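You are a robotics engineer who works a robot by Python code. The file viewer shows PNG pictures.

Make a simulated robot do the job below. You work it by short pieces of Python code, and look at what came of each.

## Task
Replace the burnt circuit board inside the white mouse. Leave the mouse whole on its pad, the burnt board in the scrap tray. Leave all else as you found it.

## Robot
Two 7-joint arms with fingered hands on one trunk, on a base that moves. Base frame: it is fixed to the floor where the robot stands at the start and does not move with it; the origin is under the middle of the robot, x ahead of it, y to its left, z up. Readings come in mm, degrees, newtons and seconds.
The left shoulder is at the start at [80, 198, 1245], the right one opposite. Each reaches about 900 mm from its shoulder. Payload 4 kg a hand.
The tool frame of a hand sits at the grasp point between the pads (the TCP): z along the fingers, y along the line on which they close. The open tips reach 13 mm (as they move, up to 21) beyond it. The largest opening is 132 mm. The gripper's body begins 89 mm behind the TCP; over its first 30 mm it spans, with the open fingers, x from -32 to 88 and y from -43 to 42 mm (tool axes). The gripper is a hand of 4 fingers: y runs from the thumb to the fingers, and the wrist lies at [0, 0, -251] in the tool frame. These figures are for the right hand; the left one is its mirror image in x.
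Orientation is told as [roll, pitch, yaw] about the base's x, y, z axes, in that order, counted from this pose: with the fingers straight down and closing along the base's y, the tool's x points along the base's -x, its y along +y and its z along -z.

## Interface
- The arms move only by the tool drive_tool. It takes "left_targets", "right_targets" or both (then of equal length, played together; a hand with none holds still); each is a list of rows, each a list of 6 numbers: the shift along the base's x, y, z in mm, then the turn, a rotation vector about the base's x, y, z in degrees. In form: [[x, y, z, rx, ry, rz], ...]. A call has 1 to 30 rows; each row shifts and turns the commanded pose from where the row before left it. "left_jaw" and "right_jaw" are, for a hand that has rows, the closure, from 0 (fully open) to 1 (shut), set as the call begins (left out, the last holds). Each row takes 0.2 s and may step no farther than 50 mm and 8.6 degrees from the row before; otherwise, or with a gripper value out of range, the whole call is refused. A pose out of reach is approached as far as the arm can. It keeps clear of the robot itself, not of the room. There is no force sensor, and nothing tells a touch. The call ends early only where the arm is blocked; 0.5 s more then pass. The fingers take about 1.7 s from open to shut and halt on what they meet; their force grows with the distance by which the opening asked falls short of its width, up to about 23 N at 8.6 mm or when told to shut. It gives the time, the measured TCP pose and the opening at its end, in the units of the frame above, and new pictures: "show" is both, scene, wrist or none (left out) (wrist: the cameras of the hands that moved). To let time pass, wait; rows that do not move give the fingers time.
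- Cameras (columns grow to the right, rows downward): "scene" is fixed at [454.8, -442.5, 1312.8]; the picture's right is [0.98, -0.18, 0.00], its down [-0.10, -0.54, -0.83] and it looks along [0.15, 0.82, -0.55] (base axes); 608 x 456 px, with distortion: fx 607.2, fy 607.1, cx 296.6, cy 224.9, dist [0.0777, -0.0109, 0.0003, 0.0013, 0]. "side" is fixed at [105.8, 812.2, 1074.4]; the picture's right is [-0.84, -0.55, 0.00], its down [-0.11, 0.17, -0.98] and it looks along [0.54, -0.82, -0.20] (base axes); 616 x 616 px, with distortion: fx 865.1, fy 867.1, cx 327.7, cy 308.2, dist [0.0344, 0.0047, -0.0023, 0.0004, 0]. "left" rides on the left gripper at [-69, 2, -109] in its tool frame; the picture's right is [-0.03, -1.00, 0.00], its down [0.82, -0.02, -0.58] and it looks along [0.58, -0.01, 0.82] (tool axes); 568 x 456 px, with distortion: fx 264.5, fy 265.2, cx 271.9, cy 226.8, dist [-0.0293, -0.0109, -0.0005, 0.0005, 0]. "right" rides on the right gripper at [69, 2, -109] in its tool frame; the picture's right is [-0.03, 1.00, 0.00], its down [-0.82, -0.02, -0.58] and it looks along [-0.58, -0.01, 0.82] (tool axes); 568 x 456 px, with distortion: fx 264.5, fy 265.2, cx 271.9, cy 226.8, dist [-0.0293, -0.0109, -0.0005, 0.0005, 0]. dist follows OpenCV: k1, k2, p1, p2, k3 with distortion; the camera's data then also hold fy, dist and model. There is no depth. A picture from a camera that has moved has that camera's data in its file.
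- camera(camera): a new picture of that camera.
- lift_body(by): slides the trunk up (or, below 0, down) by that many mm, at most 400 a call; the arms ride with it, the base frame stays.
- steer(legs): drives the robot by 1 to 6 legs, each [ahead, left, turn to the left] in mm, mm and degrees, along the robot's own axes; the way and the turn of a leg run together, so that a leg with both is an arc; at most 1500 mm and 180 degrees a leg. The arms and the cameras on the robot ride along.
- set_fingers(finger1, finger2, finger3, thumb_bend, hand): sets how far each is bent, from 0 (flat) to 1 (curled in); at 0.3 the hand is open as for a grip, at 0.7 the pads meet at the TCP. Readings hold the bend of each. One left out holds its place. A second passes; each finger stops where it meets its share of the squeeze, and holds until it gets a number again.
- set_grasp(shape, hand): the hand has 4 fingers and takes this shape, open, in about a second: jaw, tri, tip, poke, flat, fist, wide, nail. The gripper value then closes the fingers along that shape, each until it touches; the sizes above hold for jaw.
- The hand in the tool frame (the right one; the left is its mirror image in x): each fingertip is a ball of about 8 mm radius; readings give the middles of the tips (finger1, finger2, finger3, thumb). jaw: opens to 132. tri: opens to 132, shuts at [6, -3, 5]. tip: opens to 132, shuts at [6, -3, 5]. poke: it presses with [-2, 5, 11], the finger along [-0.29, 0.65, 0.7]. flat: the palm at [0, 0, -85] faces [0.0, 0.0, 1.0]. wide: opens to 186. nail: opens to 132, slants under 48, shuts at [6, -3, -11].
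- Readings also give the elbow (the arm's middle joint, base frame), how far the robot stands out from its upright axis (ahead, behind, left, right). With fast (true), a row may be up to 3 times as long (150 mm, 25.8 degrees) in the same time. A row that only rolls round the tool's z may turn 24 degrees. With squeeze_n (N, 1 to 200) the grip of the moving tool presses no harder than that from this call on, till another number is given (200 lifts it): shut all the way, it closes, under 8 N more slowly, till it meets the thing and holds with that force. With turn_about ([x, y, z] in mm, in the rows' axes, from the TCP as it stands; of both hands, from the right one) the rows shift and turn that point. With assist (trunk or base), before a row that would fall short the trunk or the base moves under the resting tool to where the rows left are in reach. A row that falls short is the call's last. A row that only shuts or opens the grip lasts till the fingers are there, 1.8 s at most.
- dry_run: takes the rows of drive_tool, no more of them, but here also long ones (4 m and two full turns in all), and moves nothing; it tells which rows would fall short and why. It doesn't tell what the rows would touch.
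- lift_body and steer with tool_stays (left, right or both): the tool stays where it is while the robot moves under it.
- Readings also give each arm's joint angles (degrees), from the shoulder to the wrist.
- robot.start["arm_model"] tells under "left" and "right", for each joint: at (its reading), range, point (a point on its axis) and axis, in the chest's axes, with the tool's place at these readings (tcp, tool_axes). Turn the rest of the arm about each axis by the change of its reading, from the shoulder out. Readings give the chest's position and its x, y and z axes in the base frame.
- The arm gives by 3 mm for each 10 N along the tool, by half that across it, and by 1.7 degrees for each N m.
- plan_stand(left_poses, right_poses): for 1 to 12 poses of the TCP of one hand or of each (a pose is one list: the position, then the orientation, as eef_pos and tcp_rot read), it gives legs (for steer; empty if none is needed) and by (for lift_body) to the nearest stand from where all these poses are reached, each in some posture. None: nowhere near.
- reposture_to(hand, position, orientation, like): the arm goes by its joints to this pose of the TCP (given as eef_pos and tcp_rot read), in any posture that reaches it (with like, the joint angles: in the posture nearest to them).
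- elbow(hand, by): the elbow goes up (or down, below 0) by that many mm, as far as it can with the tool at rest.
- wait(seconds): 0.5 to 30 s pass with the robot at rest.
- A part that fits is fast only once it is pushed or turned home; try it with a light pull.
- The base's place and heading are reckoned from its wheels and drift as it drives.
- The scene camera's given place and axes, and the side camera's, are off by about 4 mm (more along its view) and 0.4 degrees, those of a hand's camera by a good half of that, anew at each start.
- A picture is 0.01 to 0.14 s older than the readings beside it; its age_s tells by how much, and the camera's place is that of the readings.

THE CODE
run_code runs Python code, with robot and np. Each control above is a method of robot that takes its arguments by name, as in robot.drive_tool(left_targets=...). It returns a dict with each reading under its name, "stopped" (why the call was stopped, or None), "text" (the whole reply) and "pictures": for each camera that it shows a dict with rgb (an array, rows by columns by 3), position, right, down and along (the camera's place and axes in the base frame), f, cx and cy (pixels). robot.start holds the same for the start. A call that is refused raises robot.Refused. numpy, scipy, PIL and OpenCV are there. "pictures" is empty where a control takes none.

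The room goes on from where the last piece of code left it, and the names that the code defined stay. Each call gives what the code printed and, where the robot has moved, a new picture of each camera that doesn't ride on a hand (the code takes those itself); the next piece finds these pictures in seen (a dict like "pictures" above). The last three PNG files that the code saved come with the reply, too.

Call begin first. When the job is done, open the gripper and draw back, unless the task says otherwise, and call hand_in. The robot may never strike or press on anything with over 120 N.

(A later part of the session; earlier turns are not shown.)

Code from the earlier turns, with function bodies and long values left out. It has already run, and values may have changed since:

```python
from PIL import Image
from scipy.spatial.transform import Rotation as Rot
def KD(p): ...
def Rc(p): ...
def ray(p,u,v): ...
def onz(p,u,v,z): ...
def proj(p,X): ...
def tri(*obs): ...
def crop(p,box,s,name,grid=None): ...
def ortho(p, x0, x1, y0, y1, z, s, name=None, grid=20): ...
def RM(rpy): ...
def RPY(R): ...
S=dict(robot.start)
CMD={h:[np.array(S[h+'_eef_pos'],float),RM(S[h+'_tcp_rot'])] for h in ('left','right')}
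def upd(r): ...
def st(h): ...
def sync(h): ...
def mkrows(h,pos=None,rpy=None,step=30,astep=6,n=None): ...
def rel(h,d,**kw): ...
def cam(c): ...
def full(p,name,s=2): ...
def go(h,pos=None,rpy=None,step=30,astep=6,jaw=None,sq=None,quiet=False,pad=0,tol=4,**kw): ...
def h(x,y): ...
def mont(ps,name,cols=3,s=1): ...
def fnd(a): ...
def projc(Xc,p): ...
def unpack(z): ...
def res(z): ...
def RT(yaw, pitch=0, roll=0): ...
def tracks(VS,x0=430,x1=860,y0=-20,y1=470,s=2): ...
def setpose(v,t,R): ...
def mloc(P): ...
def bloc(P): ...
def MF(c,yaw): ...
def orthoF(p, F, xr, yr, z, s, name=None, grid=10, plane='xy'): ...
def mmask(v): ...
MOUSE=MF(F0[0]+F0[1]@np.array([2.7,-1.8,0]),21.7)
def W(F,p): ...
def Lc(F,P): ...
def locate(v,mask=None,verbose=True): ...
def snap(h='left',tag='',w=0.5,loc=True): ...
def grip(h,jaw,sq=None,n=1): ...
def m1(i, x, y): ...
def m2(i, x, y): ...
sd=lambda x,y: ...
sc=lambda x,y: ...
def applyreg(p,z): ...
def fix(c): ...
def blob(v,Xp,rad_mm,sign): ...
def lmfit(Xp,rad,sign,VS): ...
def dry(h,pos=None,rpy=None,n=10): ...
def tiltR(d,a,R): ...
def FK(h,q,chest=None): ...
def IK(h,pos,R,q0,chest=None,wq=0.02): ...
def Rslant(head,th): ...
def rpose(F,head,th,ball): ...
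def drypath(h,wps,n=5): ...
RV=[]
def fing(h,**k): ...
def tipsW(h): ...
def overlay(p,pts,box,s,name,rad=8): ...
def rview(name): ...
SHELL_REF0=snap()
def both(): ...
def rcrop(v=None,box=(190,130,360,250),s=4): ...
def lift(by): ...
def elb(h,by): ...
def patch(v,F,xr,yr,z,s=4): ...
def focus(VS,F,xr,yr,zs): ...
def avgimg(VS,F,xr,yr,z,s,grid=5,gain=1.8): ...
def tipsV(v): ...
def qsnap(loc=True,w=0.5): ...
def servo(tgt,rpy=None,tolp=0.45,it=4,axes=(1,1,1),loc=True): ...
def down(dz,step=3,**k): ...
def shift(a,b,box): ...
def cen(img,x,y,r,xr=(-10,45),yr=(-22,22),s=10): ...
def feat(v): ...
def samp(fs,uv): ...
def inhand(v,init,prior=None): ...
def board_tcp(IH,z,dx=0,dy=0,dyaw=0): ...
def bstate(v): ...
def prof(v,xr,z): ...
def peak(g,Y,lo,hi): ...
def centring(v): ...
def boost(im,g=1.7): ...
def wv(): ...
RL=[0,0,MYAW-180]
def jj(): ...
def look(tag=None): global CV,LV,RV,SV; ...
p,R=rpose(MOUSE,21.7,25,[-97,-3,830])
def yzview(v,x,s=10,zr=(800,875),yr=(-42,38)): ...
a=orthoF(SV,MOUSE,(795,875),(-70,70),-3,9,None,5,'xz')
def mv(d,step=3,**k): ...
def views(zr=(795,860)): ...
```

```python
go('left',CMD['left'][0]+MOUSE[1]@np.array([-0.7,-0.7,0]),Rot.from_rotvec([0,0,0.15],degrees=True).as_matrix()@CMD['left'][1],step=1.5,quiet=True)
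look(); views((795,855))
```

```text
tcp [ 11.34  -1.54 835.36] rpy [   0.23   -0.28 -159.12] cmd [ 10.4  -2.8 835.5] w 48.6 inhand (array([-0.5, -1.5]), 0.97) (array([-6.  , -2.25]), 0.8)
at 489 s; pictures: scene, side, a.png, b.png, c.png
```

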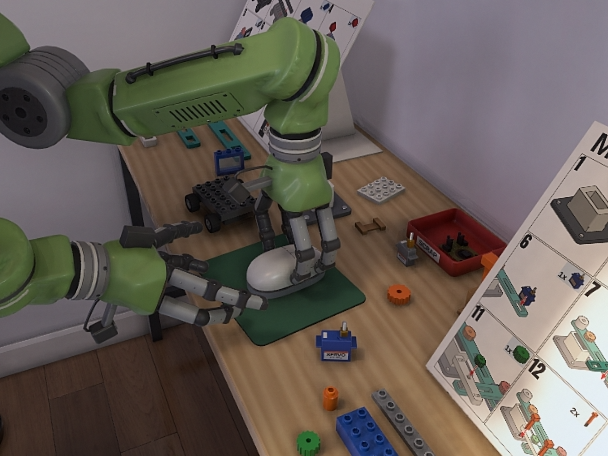

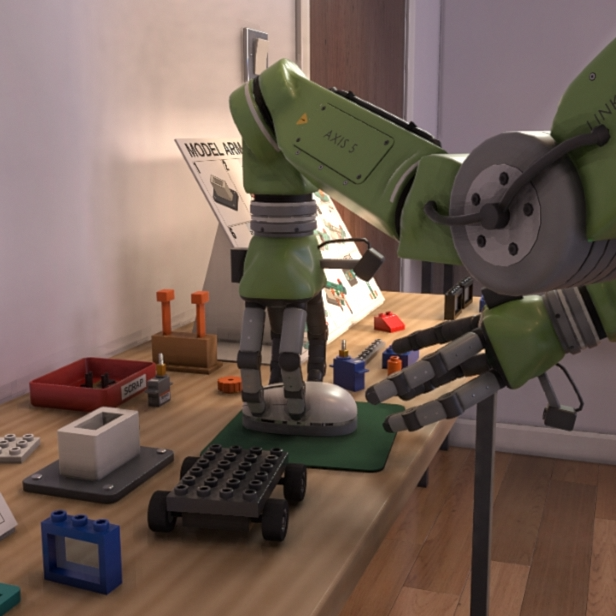

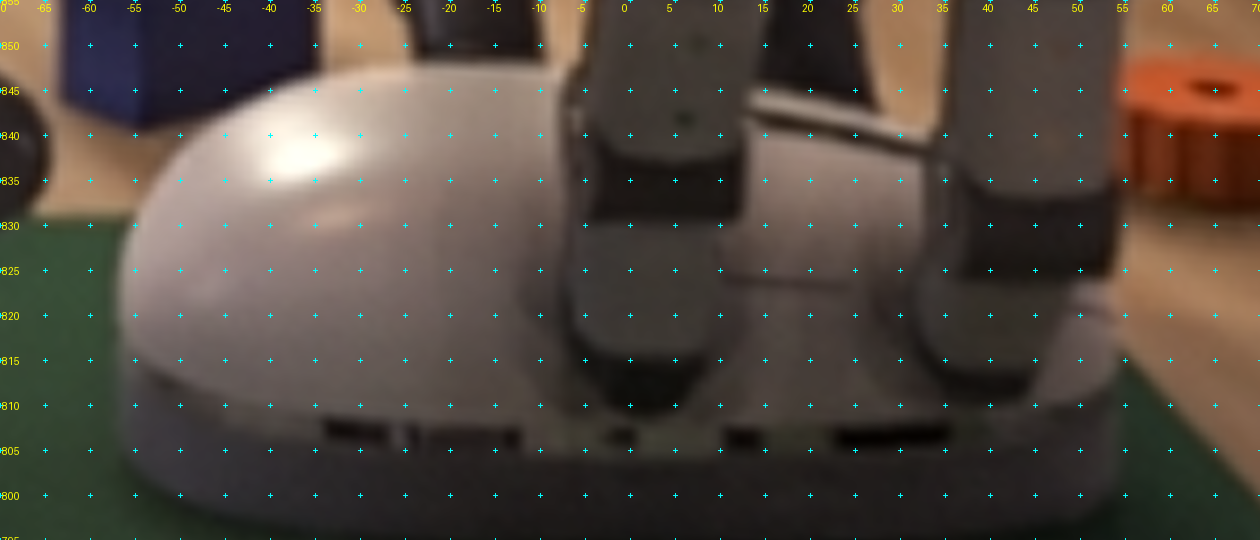

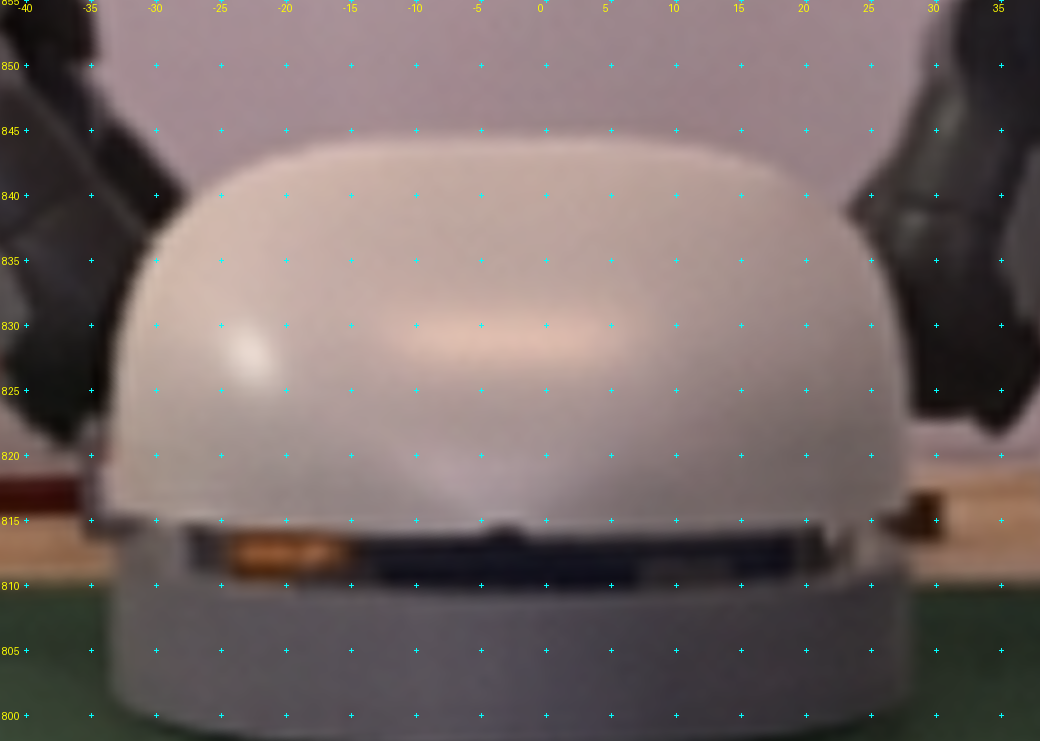

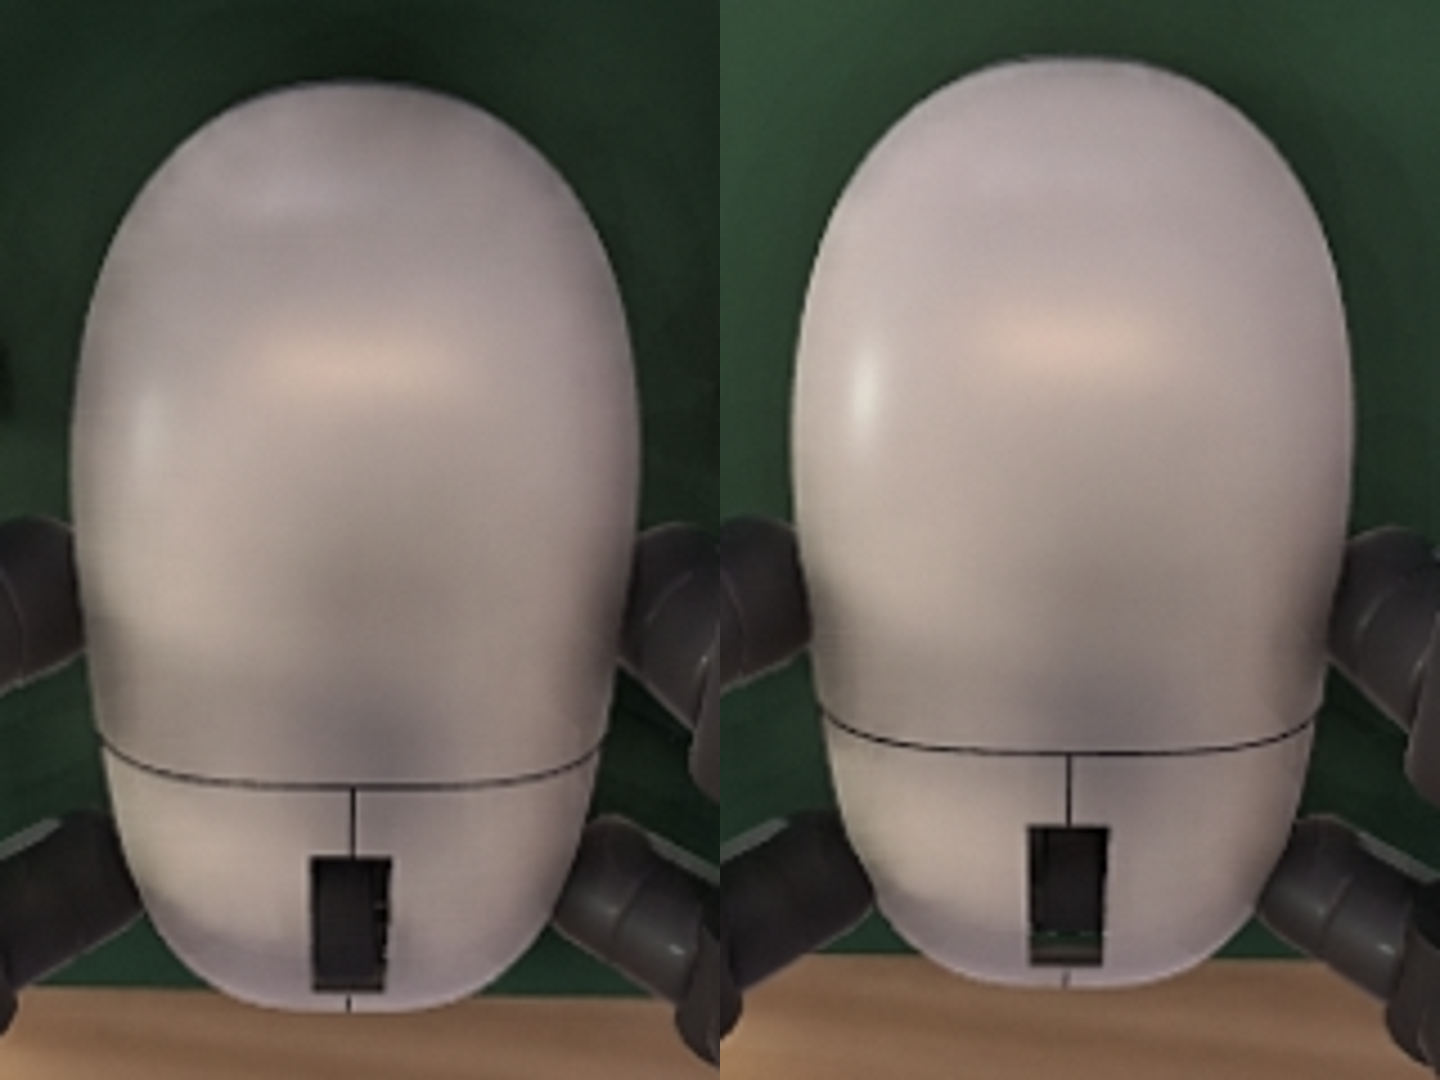

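```python
mv([0,0,-2],step=1)
look(); r1=yzview(RV,-10,9,zr=(798,850))
mv([0,0,-2],step=1)
look(); r2=yzview(RV,-10,9,zr=(798,850))
views((795,855)); mont([r1,r2],'b.png',cols=2)
```

```text
tcp [ 11.02  -1.75 833.48] rpy [   0.18   -0.25 -159.08] cmd [ 10.4  -2.8 833.5] w 48.6 inhand (array([-0.5 , -1.25]), 0.97) (array([-6.  , -2.25]), 0.8)
tcp [ 10.98  -2.57 831.36] rpy [   0.15   -0.33 -159.14] cmd [ 10.4  -2.8 831.5] w 48.6 inhand (array([-0.5 , -1.25]), 0.97) (array([-6.  , -2.25]), 0.8)
at 491 s; pictures: scene, side, a.png, c.png, b.png
```

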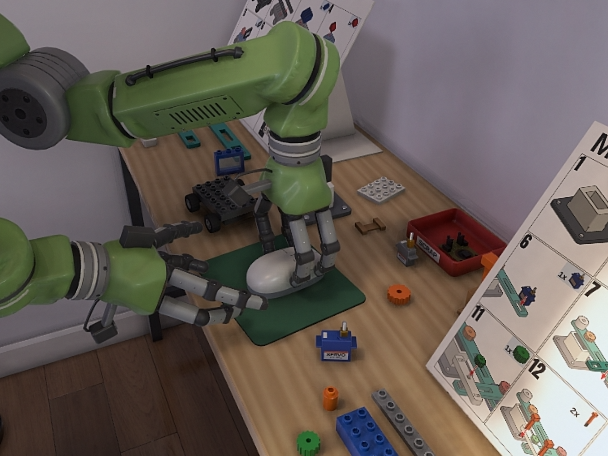

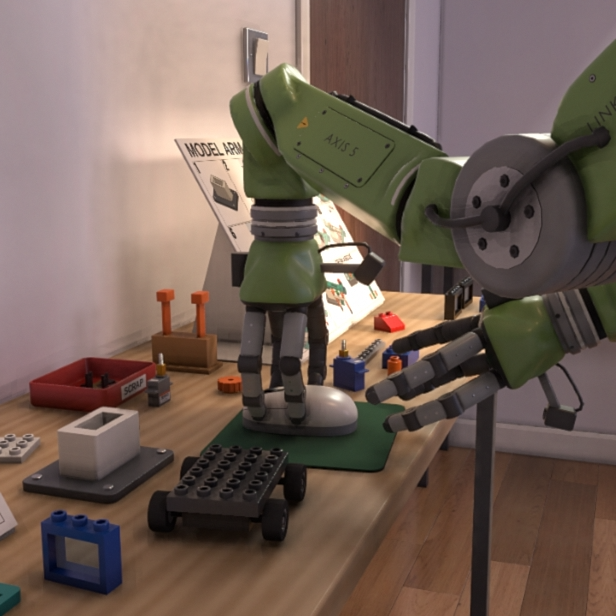

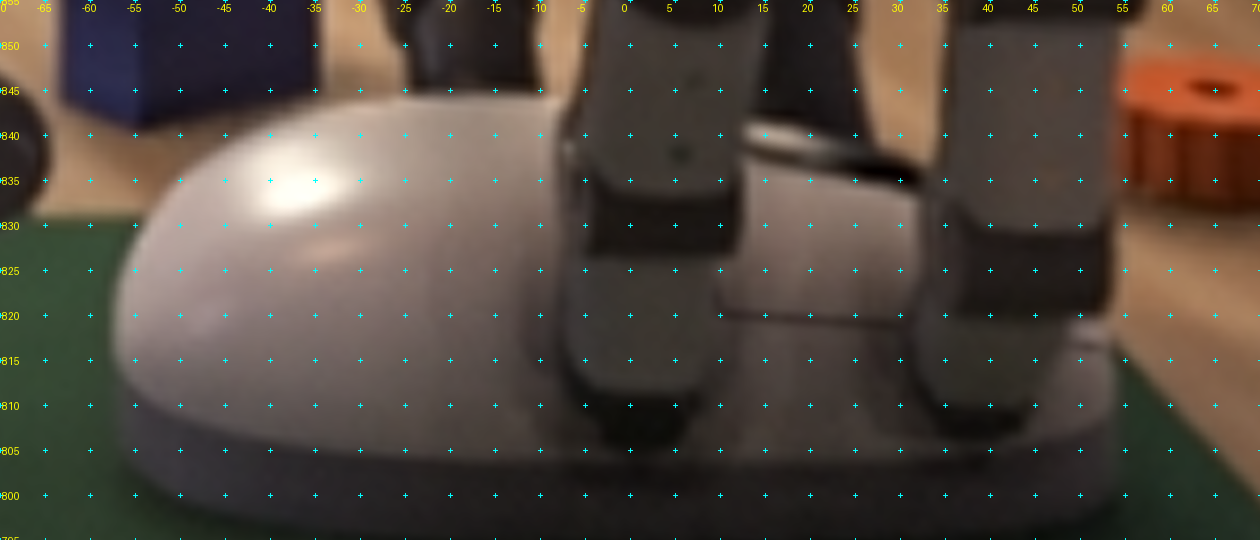

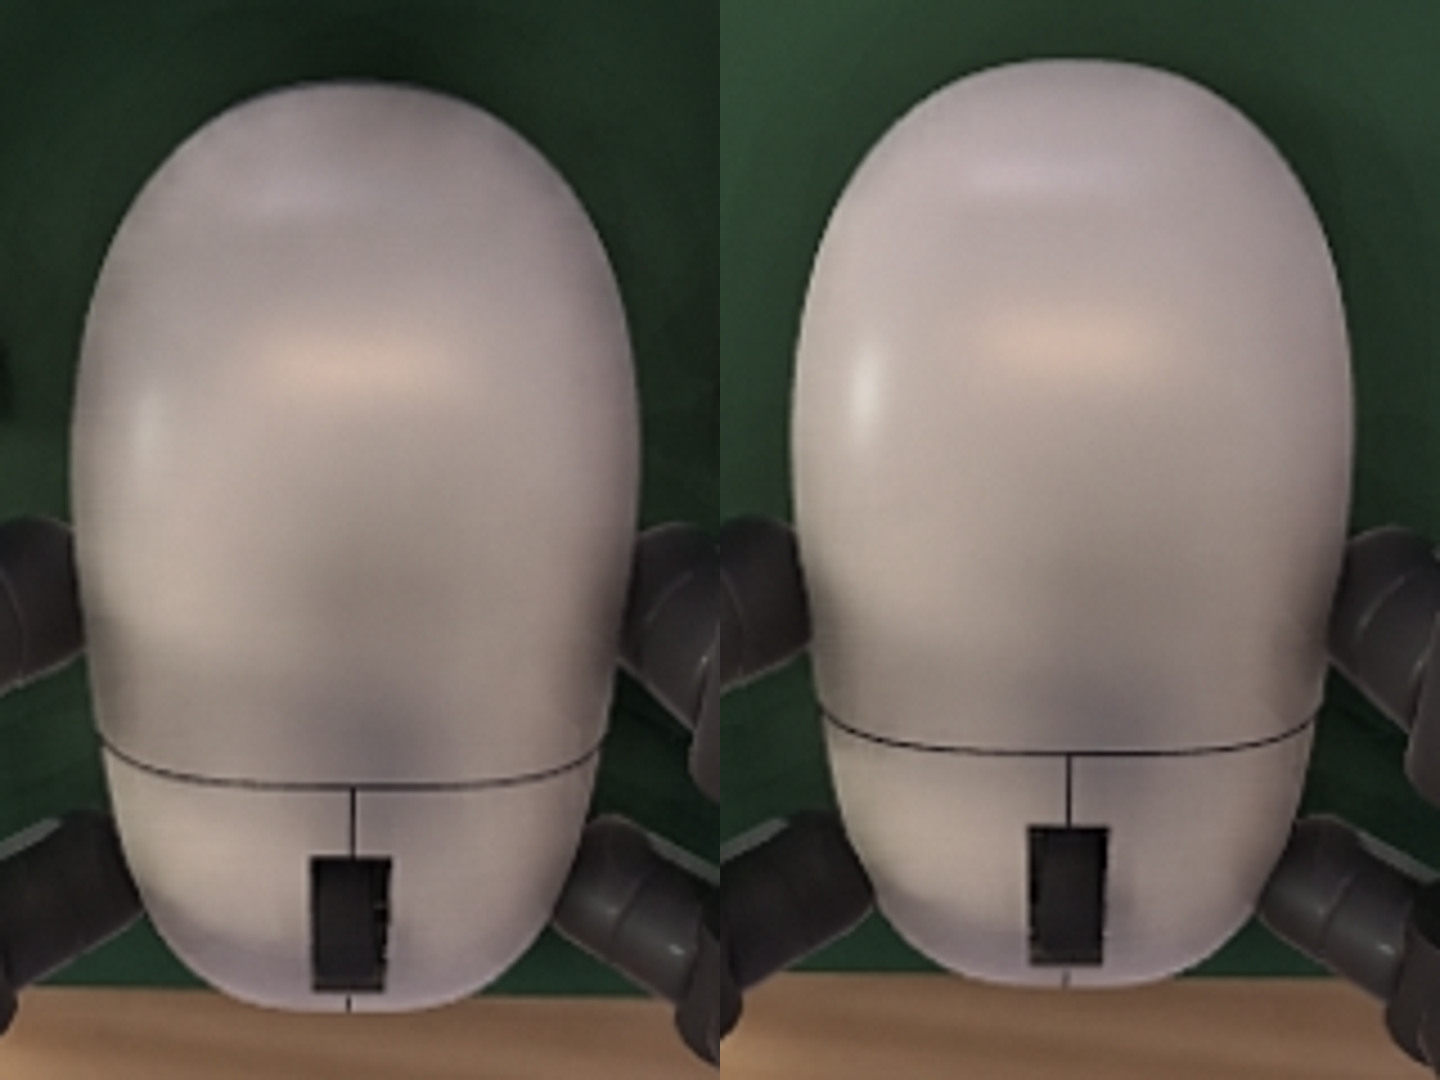

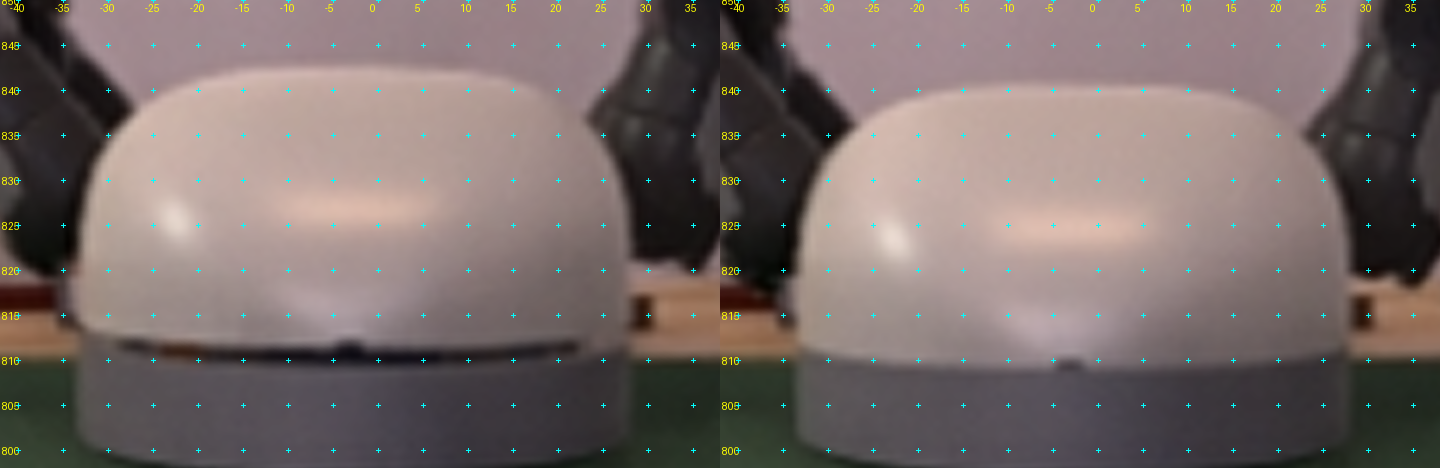

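```python
SEAT0=(LV,SV,RV)
grip('left',1.0,23,n=2)
ims=[]
for k in range(4):
    mv([0,0,-1.6],step=0.8)
    look(); print('   tips',S['left_fingertips'],'rshift',shift(SEAT0[2],RV,(235,158,320,200)))
    ims.append(yzview(RV,-10,8,zr=(796,850)))
views((795,855)); mont(ims,'b.png',cols=2)
```

```text
w 48.1 tips [[-17.2, 33.6, 4.9], [17.9, 30.5, 4.4], [18.6, -30.4, 5.3], [-19.3, -32.3, 4.2]] bend [0.55, 0.57, 0.57, 0.55]
tcp [ 11.49  -2.14 831.12] rpy [   0.18   -0.23 -159.12] cmd [ 10.4  -2.8 829.9] w 48.1 inhand (array([-0.75, -2.  ]), 0.97) (array([-6.5, -2.5]), 0.8)
   tips [[-17.2, 33.6, 4.9], [17.9, 30.5, 4.4], [18.6, -30.4, 5.3], [-19.3, -32.3, 4.2]] rshift (array([0., 0.]), 1.0)
tcp [ 11.17  -2.36 831.32] rpy [   0.19   -0.22 -159.12] cmd [ 10.4  -2.8 828.3] w 48.2 inhand (array([-0.5, -2. ]), 0.97) (array([-6.5, -2.5]), 0.8)
   tips [[-17.2, 33.6, 4.9], [17.9, 30.5, 4.4], [18.6, -30.4, 5.3], [-19.3, -32.3, 4.2]] rshift (array([-0.25, -0.25]), 1.0)
tcp [ 11.29  -2.49 830.91] rpy [   0.16   -0.1  -159.02] cmd [ 10.4  -2.8 826.7] w 48.2 inhand (array([-0.5 , -2.25]), 0.97) (array([-6.  , -2.25]), 0.8)
   tips [[-17.2, 33.6, 4.9], [17.9, 30.5, 4.4], [18.6, -30.4, 5.3], [-19.3, -32.3, 4.2]] rshift (array([-1.  , -0.75]), 1.0)
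tcp [ 11.6   -2.78 830.86] rpy [   0.25   -0.13 -159.1 ] cmd [ 10.4  -2.8 825.1] w 48.2 inhand (array([-0.75, -2.25]), 0.97) (array([-6.5 , -2.25]), 0.8)
   tips [[-17.2, 33.6, 4.9], [17.9, 30.5, 4.4], [18.6, -30.4, 5.3], [-19.3, -32.3, 4.2]] rshift (array([-1., -1.]), 1.0)
at 497 s; pictures: scene, side, a.png, c.png, b.png
```

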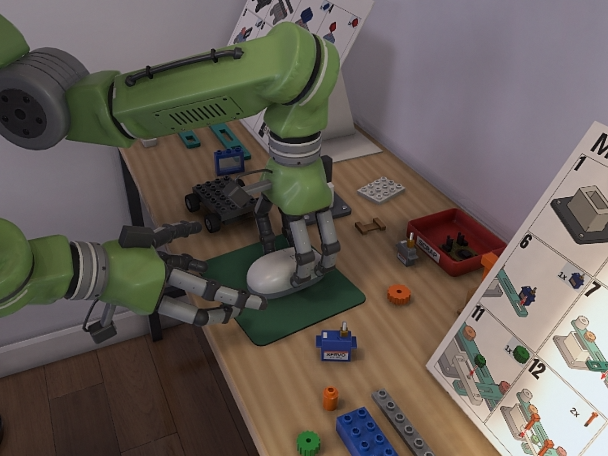

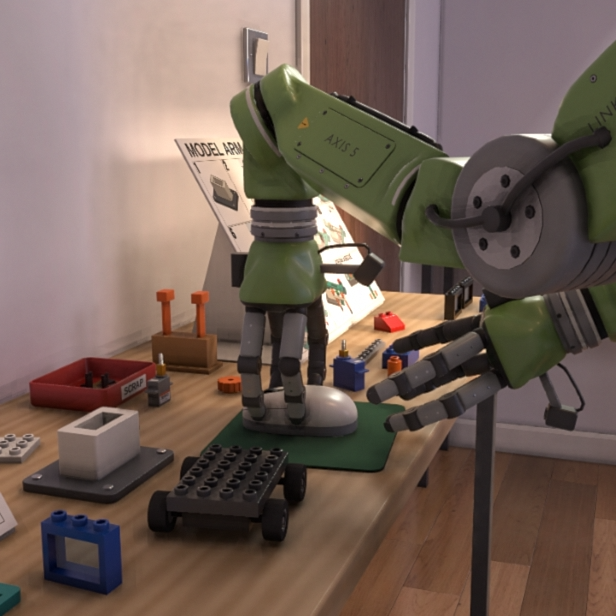

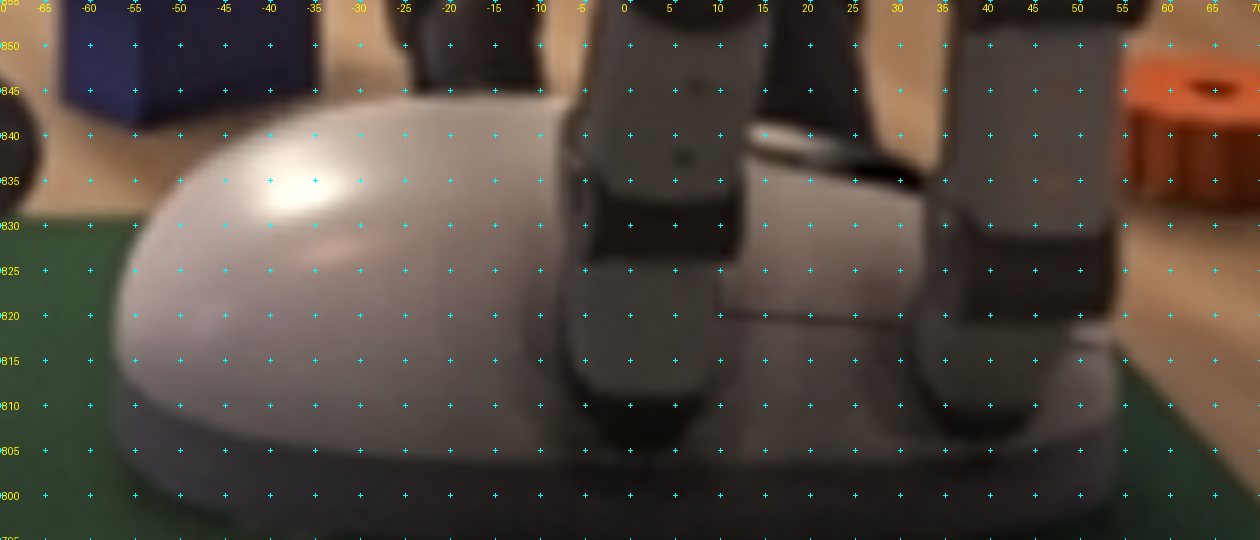

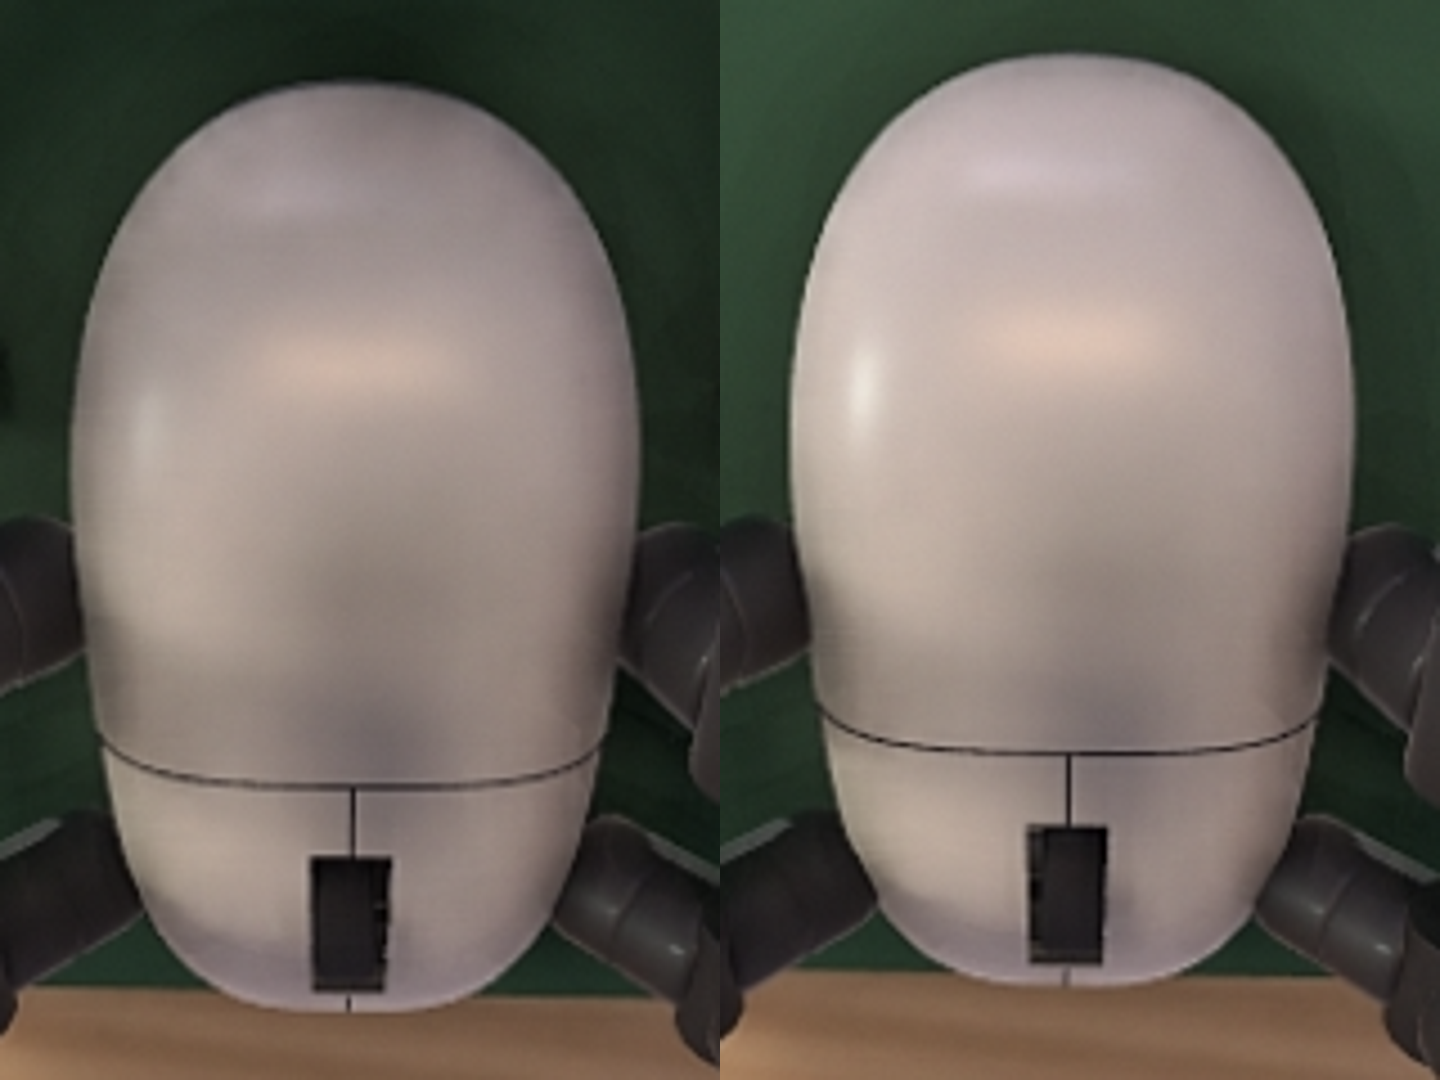

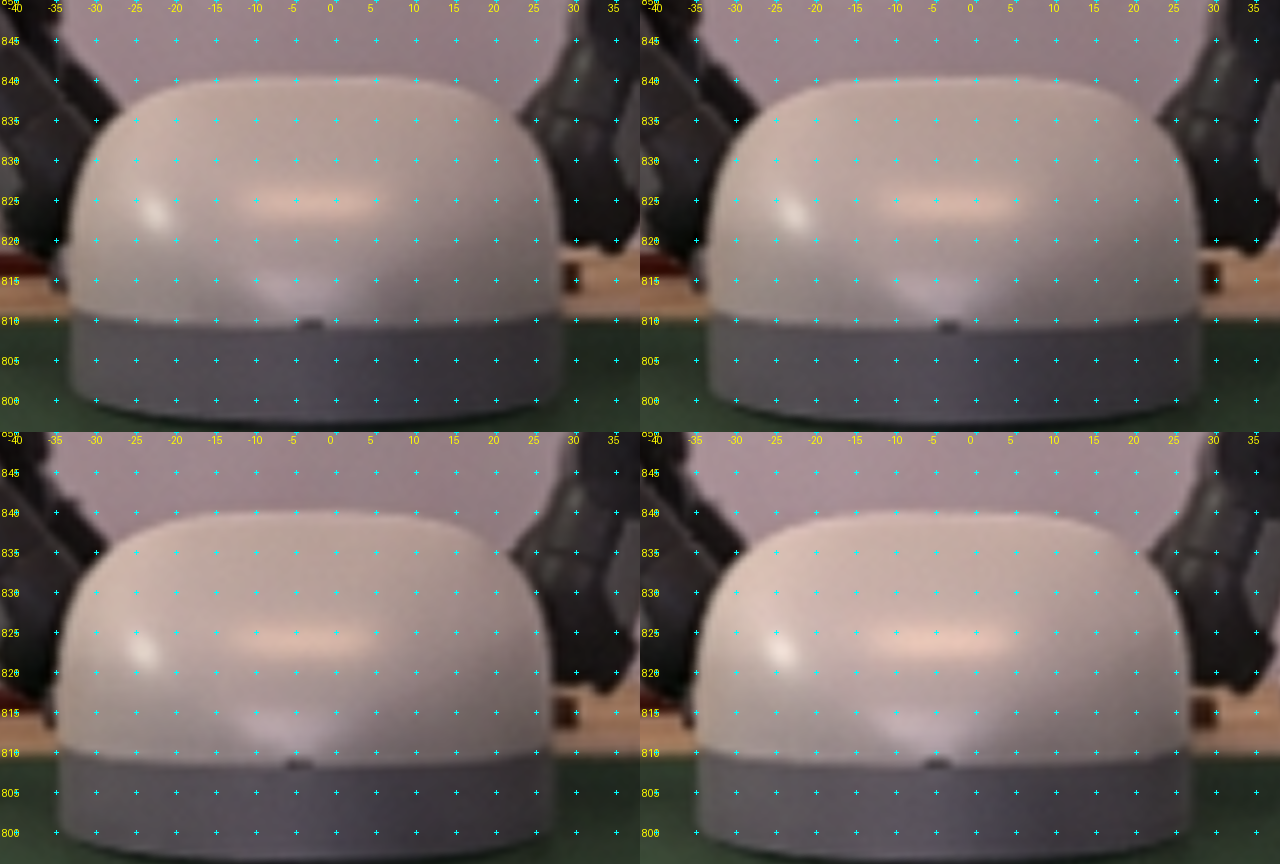

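```python
mv([0,0,6.2],step=1.3)
look(); r1=yzview(RV,-10,8,zr=(792,850)); s1=orthoF(SV,MOUSE,(790,855),(-70,70),-3,8,None,5,'xz')
mv([0,0,4.5],step=1)
look(); r2=yzview(RV,-10,8,zr=(792,850)); s2=orthoF(SV,MOUSE,(790,855),(-70,70),-3,8,None,5,'xz')
mont([r1,r2],'b.png',cols=2); mont([s1,s2],'a.png',cols=1)
```

```text
tcp [ 10.71  -2.1  831.38] rpy [   0.15   -0.22 -159.02] cmd [ 10.4  -2.8 831.3] w 48.1 inhand (array([-0.75, -2.  ]), 0.97) (array([-6.5 , -2.75]), 0.8)
tcp [ 11.36  -1.45 836.34] rpy [   0.21   -0.23 -159.11] cmd [ 10.4  -2.8 835.8] w 48.1 inhand (array([-0.5, -2. ]), 0.97) (array([-6.5, -3. ]), 0.8)
at 501 s; pictures: scene, side, b.png, a.png
```

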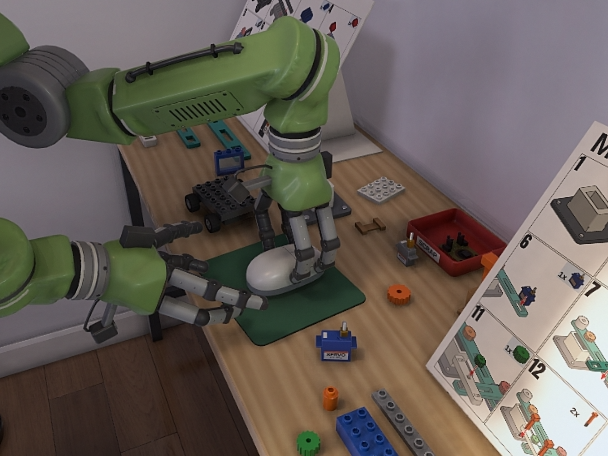

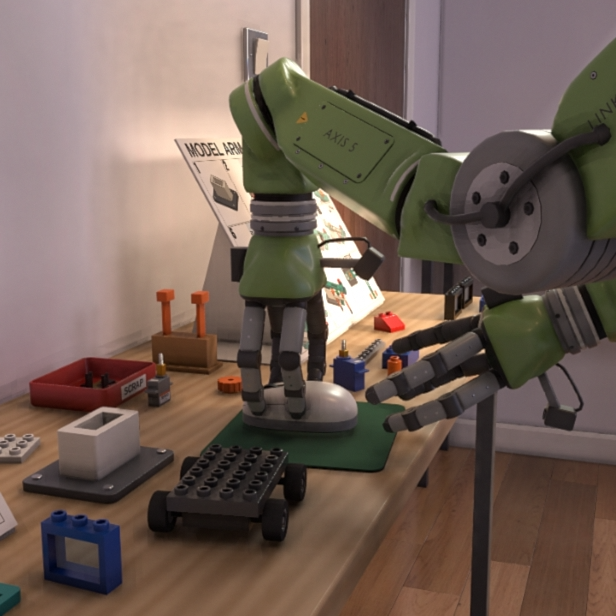

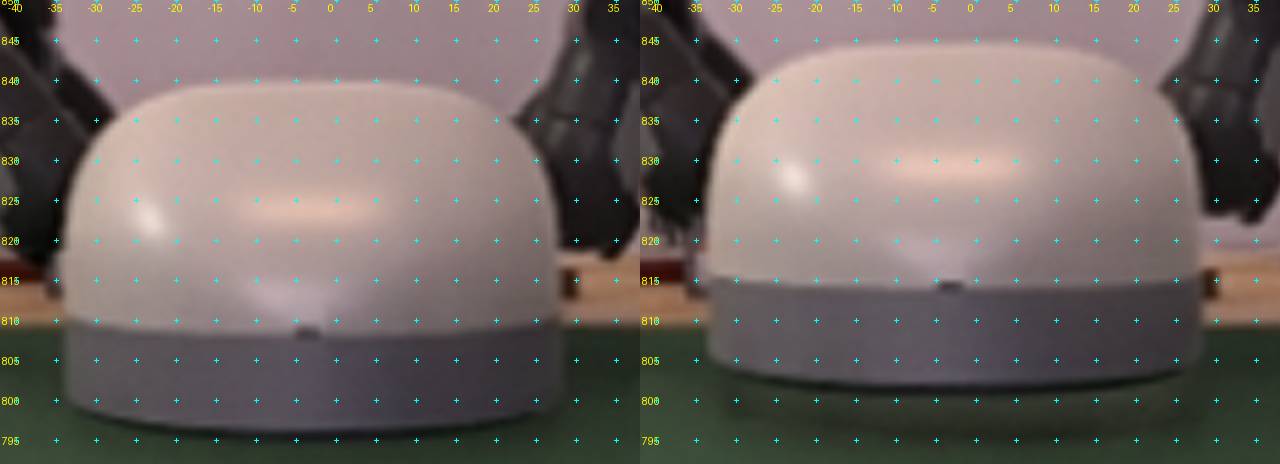

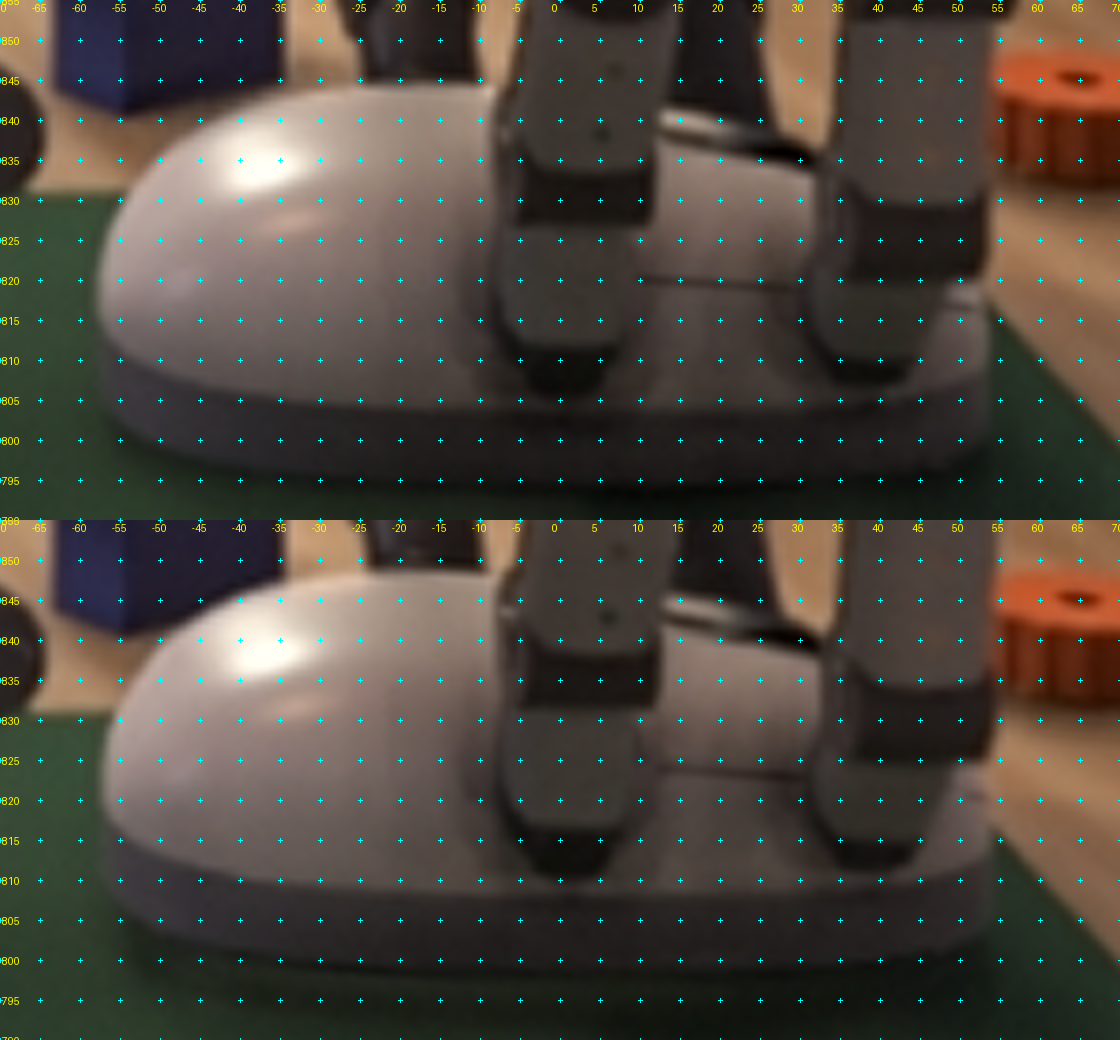

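```python
go('left',CMD['left'][0]+MOUSE[1]@np.array([1.6,2.6,0]),Rot.from_rotvec([0,0,0.3],degrees=True).as_matrix()@CMD['left'][1],step=1.5,quiet=True)
mv([0,0,-5.2],step=1)
look()
grip('left',0.44,n=4)
look(); r1=yzview(RV,-10,8,zr=(792,850))
mv([0,0,15],step=4); mv([0,0,30],step=10)
look(); r2=yzview(RV,-10,8,zr=(792,850)); s2=orthoF(SV,MOUSE,(790,855),(-70,70),0,9,None,5,'xz')
mont([r1,r2],'b.png',cols=2); s2.save('a.png'); full(LV,'c.png',2)
```

```text
tcp [ 13.26   0.4  832.03] rpy [   0.13   -0.38 -158.65] cmd [ 12.   -0.2 830.6] w 48.1 inhand (array([-0.75, -2.  ]), 0.97) (array([-6.75, -3.  ]), 0.8)
w 74.1 tips [[-18.2, 45.8, 5.0], [18.5, 45.7, 4.9], [18.0, -45.1, 5.2], [-19.3, -44.2, 5.6]] bend [0.47, 0.48, 0.48, 0.48]
tcp [ 12.87   0.41 830.43] rpy [   0.15   -0.36 -158.66] cmd [ 12.   -0.2 830.6] w 74.1 inhand (array([-1., -1.]), 0.97) (array([-8.  , -1.25]), 0.78)
tcp [ 12.59   0.27 875.08] rpy [   0.16   -0.23 -158.6 ] cmd [ 12.   -0.2 875.6] w 74.1 inhand (array([-2.5 , -3.25]), 0.81) (array([ 2.25, -8.  ]), 0.35)
at 509 s; pictures: scene, side, b.png, a.png, c.png
```

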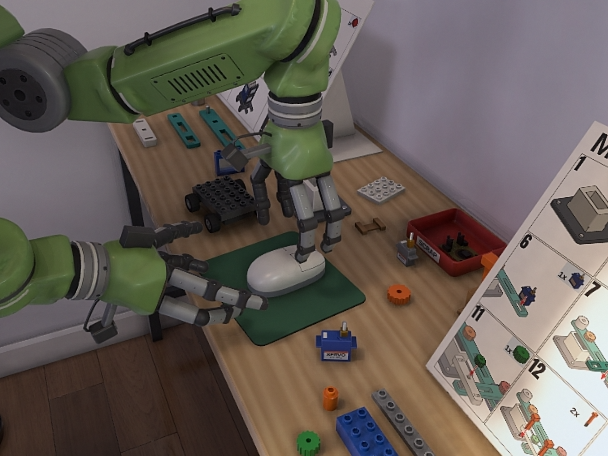

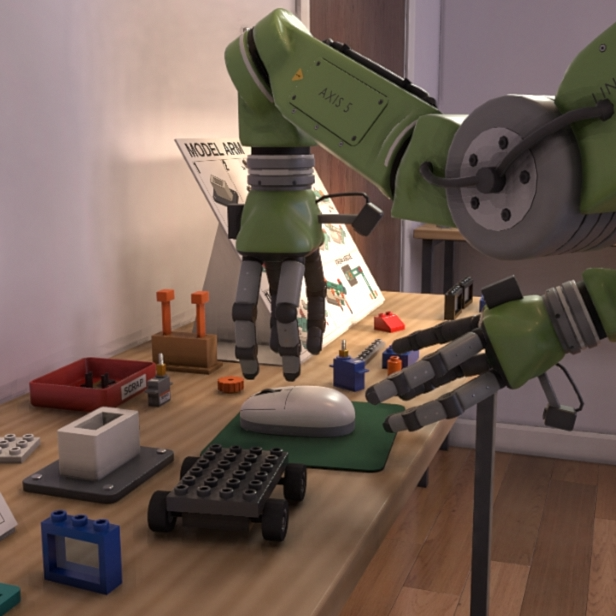

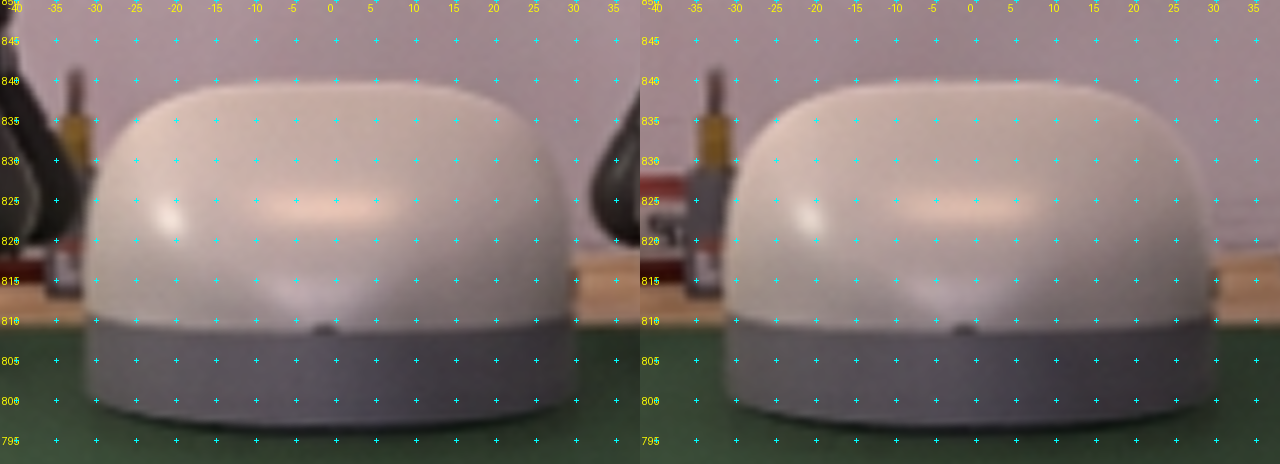

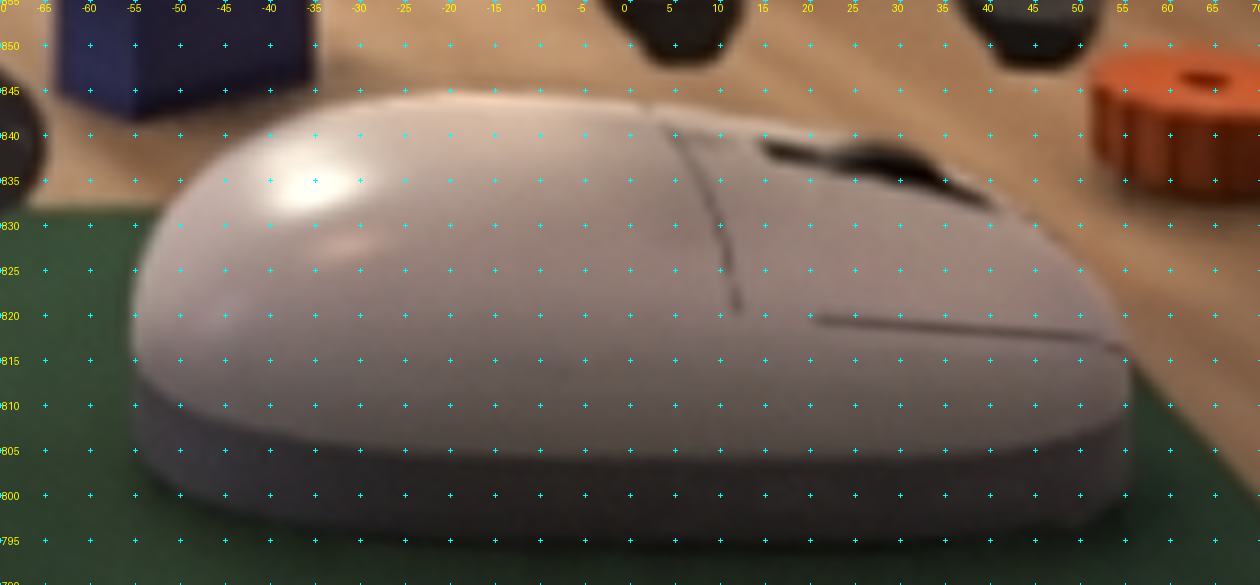

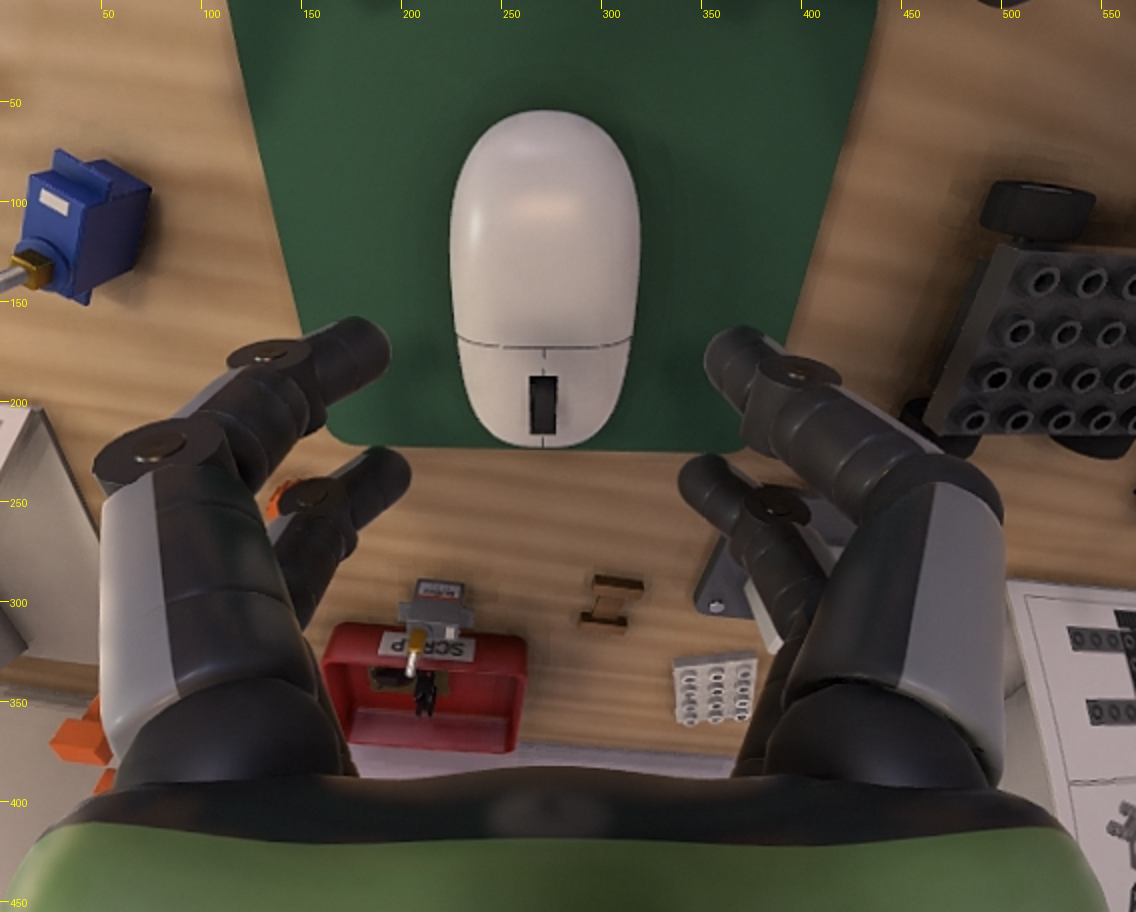

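```python
go('left',W(MOUSE,[35,5,905]),RL,step=15,quiet=True)
lift(120)
p,R=CMD['right'][0]+MOUSE[1]@np.array([-30,0,10]),CMD['right'][1]
if dry('right',p,R): go('right',p,R,step=10)
upd(robot.wait(seconds=2))
S1=fix('side'); C1=fix('scene')
s0=robot.start['pictures']['side']; c0=robot.start['pictures']['scene']
mont([c0,C1],'a.png',cols=2,s=1.3)
bx=(225,370,375,450)
mont([Image.fromarray(x['rgb']).crop(bx).resize((900,480),Image.BICUBIC) for x in (s0,S1)],'b.png',cols=1)
mont([s0,S1],'c.png',cols=2,s=1.2)
```

```text
left pos [ 585.1  194.  1024.4] rot [   0.1   -0.5 -158.3] w 74.1 cmd [ 583.84  194.87 1025.  ] [   0.     0.  -158.3] t 511.8
right pos [467.4 141.5 966.2] rot [  0.6 -64.9  21.2] w 77.0 cmd [467.01 139.77 968.43] [ -0.  -65.   21.7] t 511.8
[119.8, 120.6, 1419.0]
every row is in reach
right pos [438.8 129.  978.5] rot [  0.7 -64.9  21.2] w 77.0 cmd [439.13 128.68 978.43] [ -0.  -65.   21.7] t 512.9
at 515 s; pictures: scene, side, a.png, b.png, c.png
```

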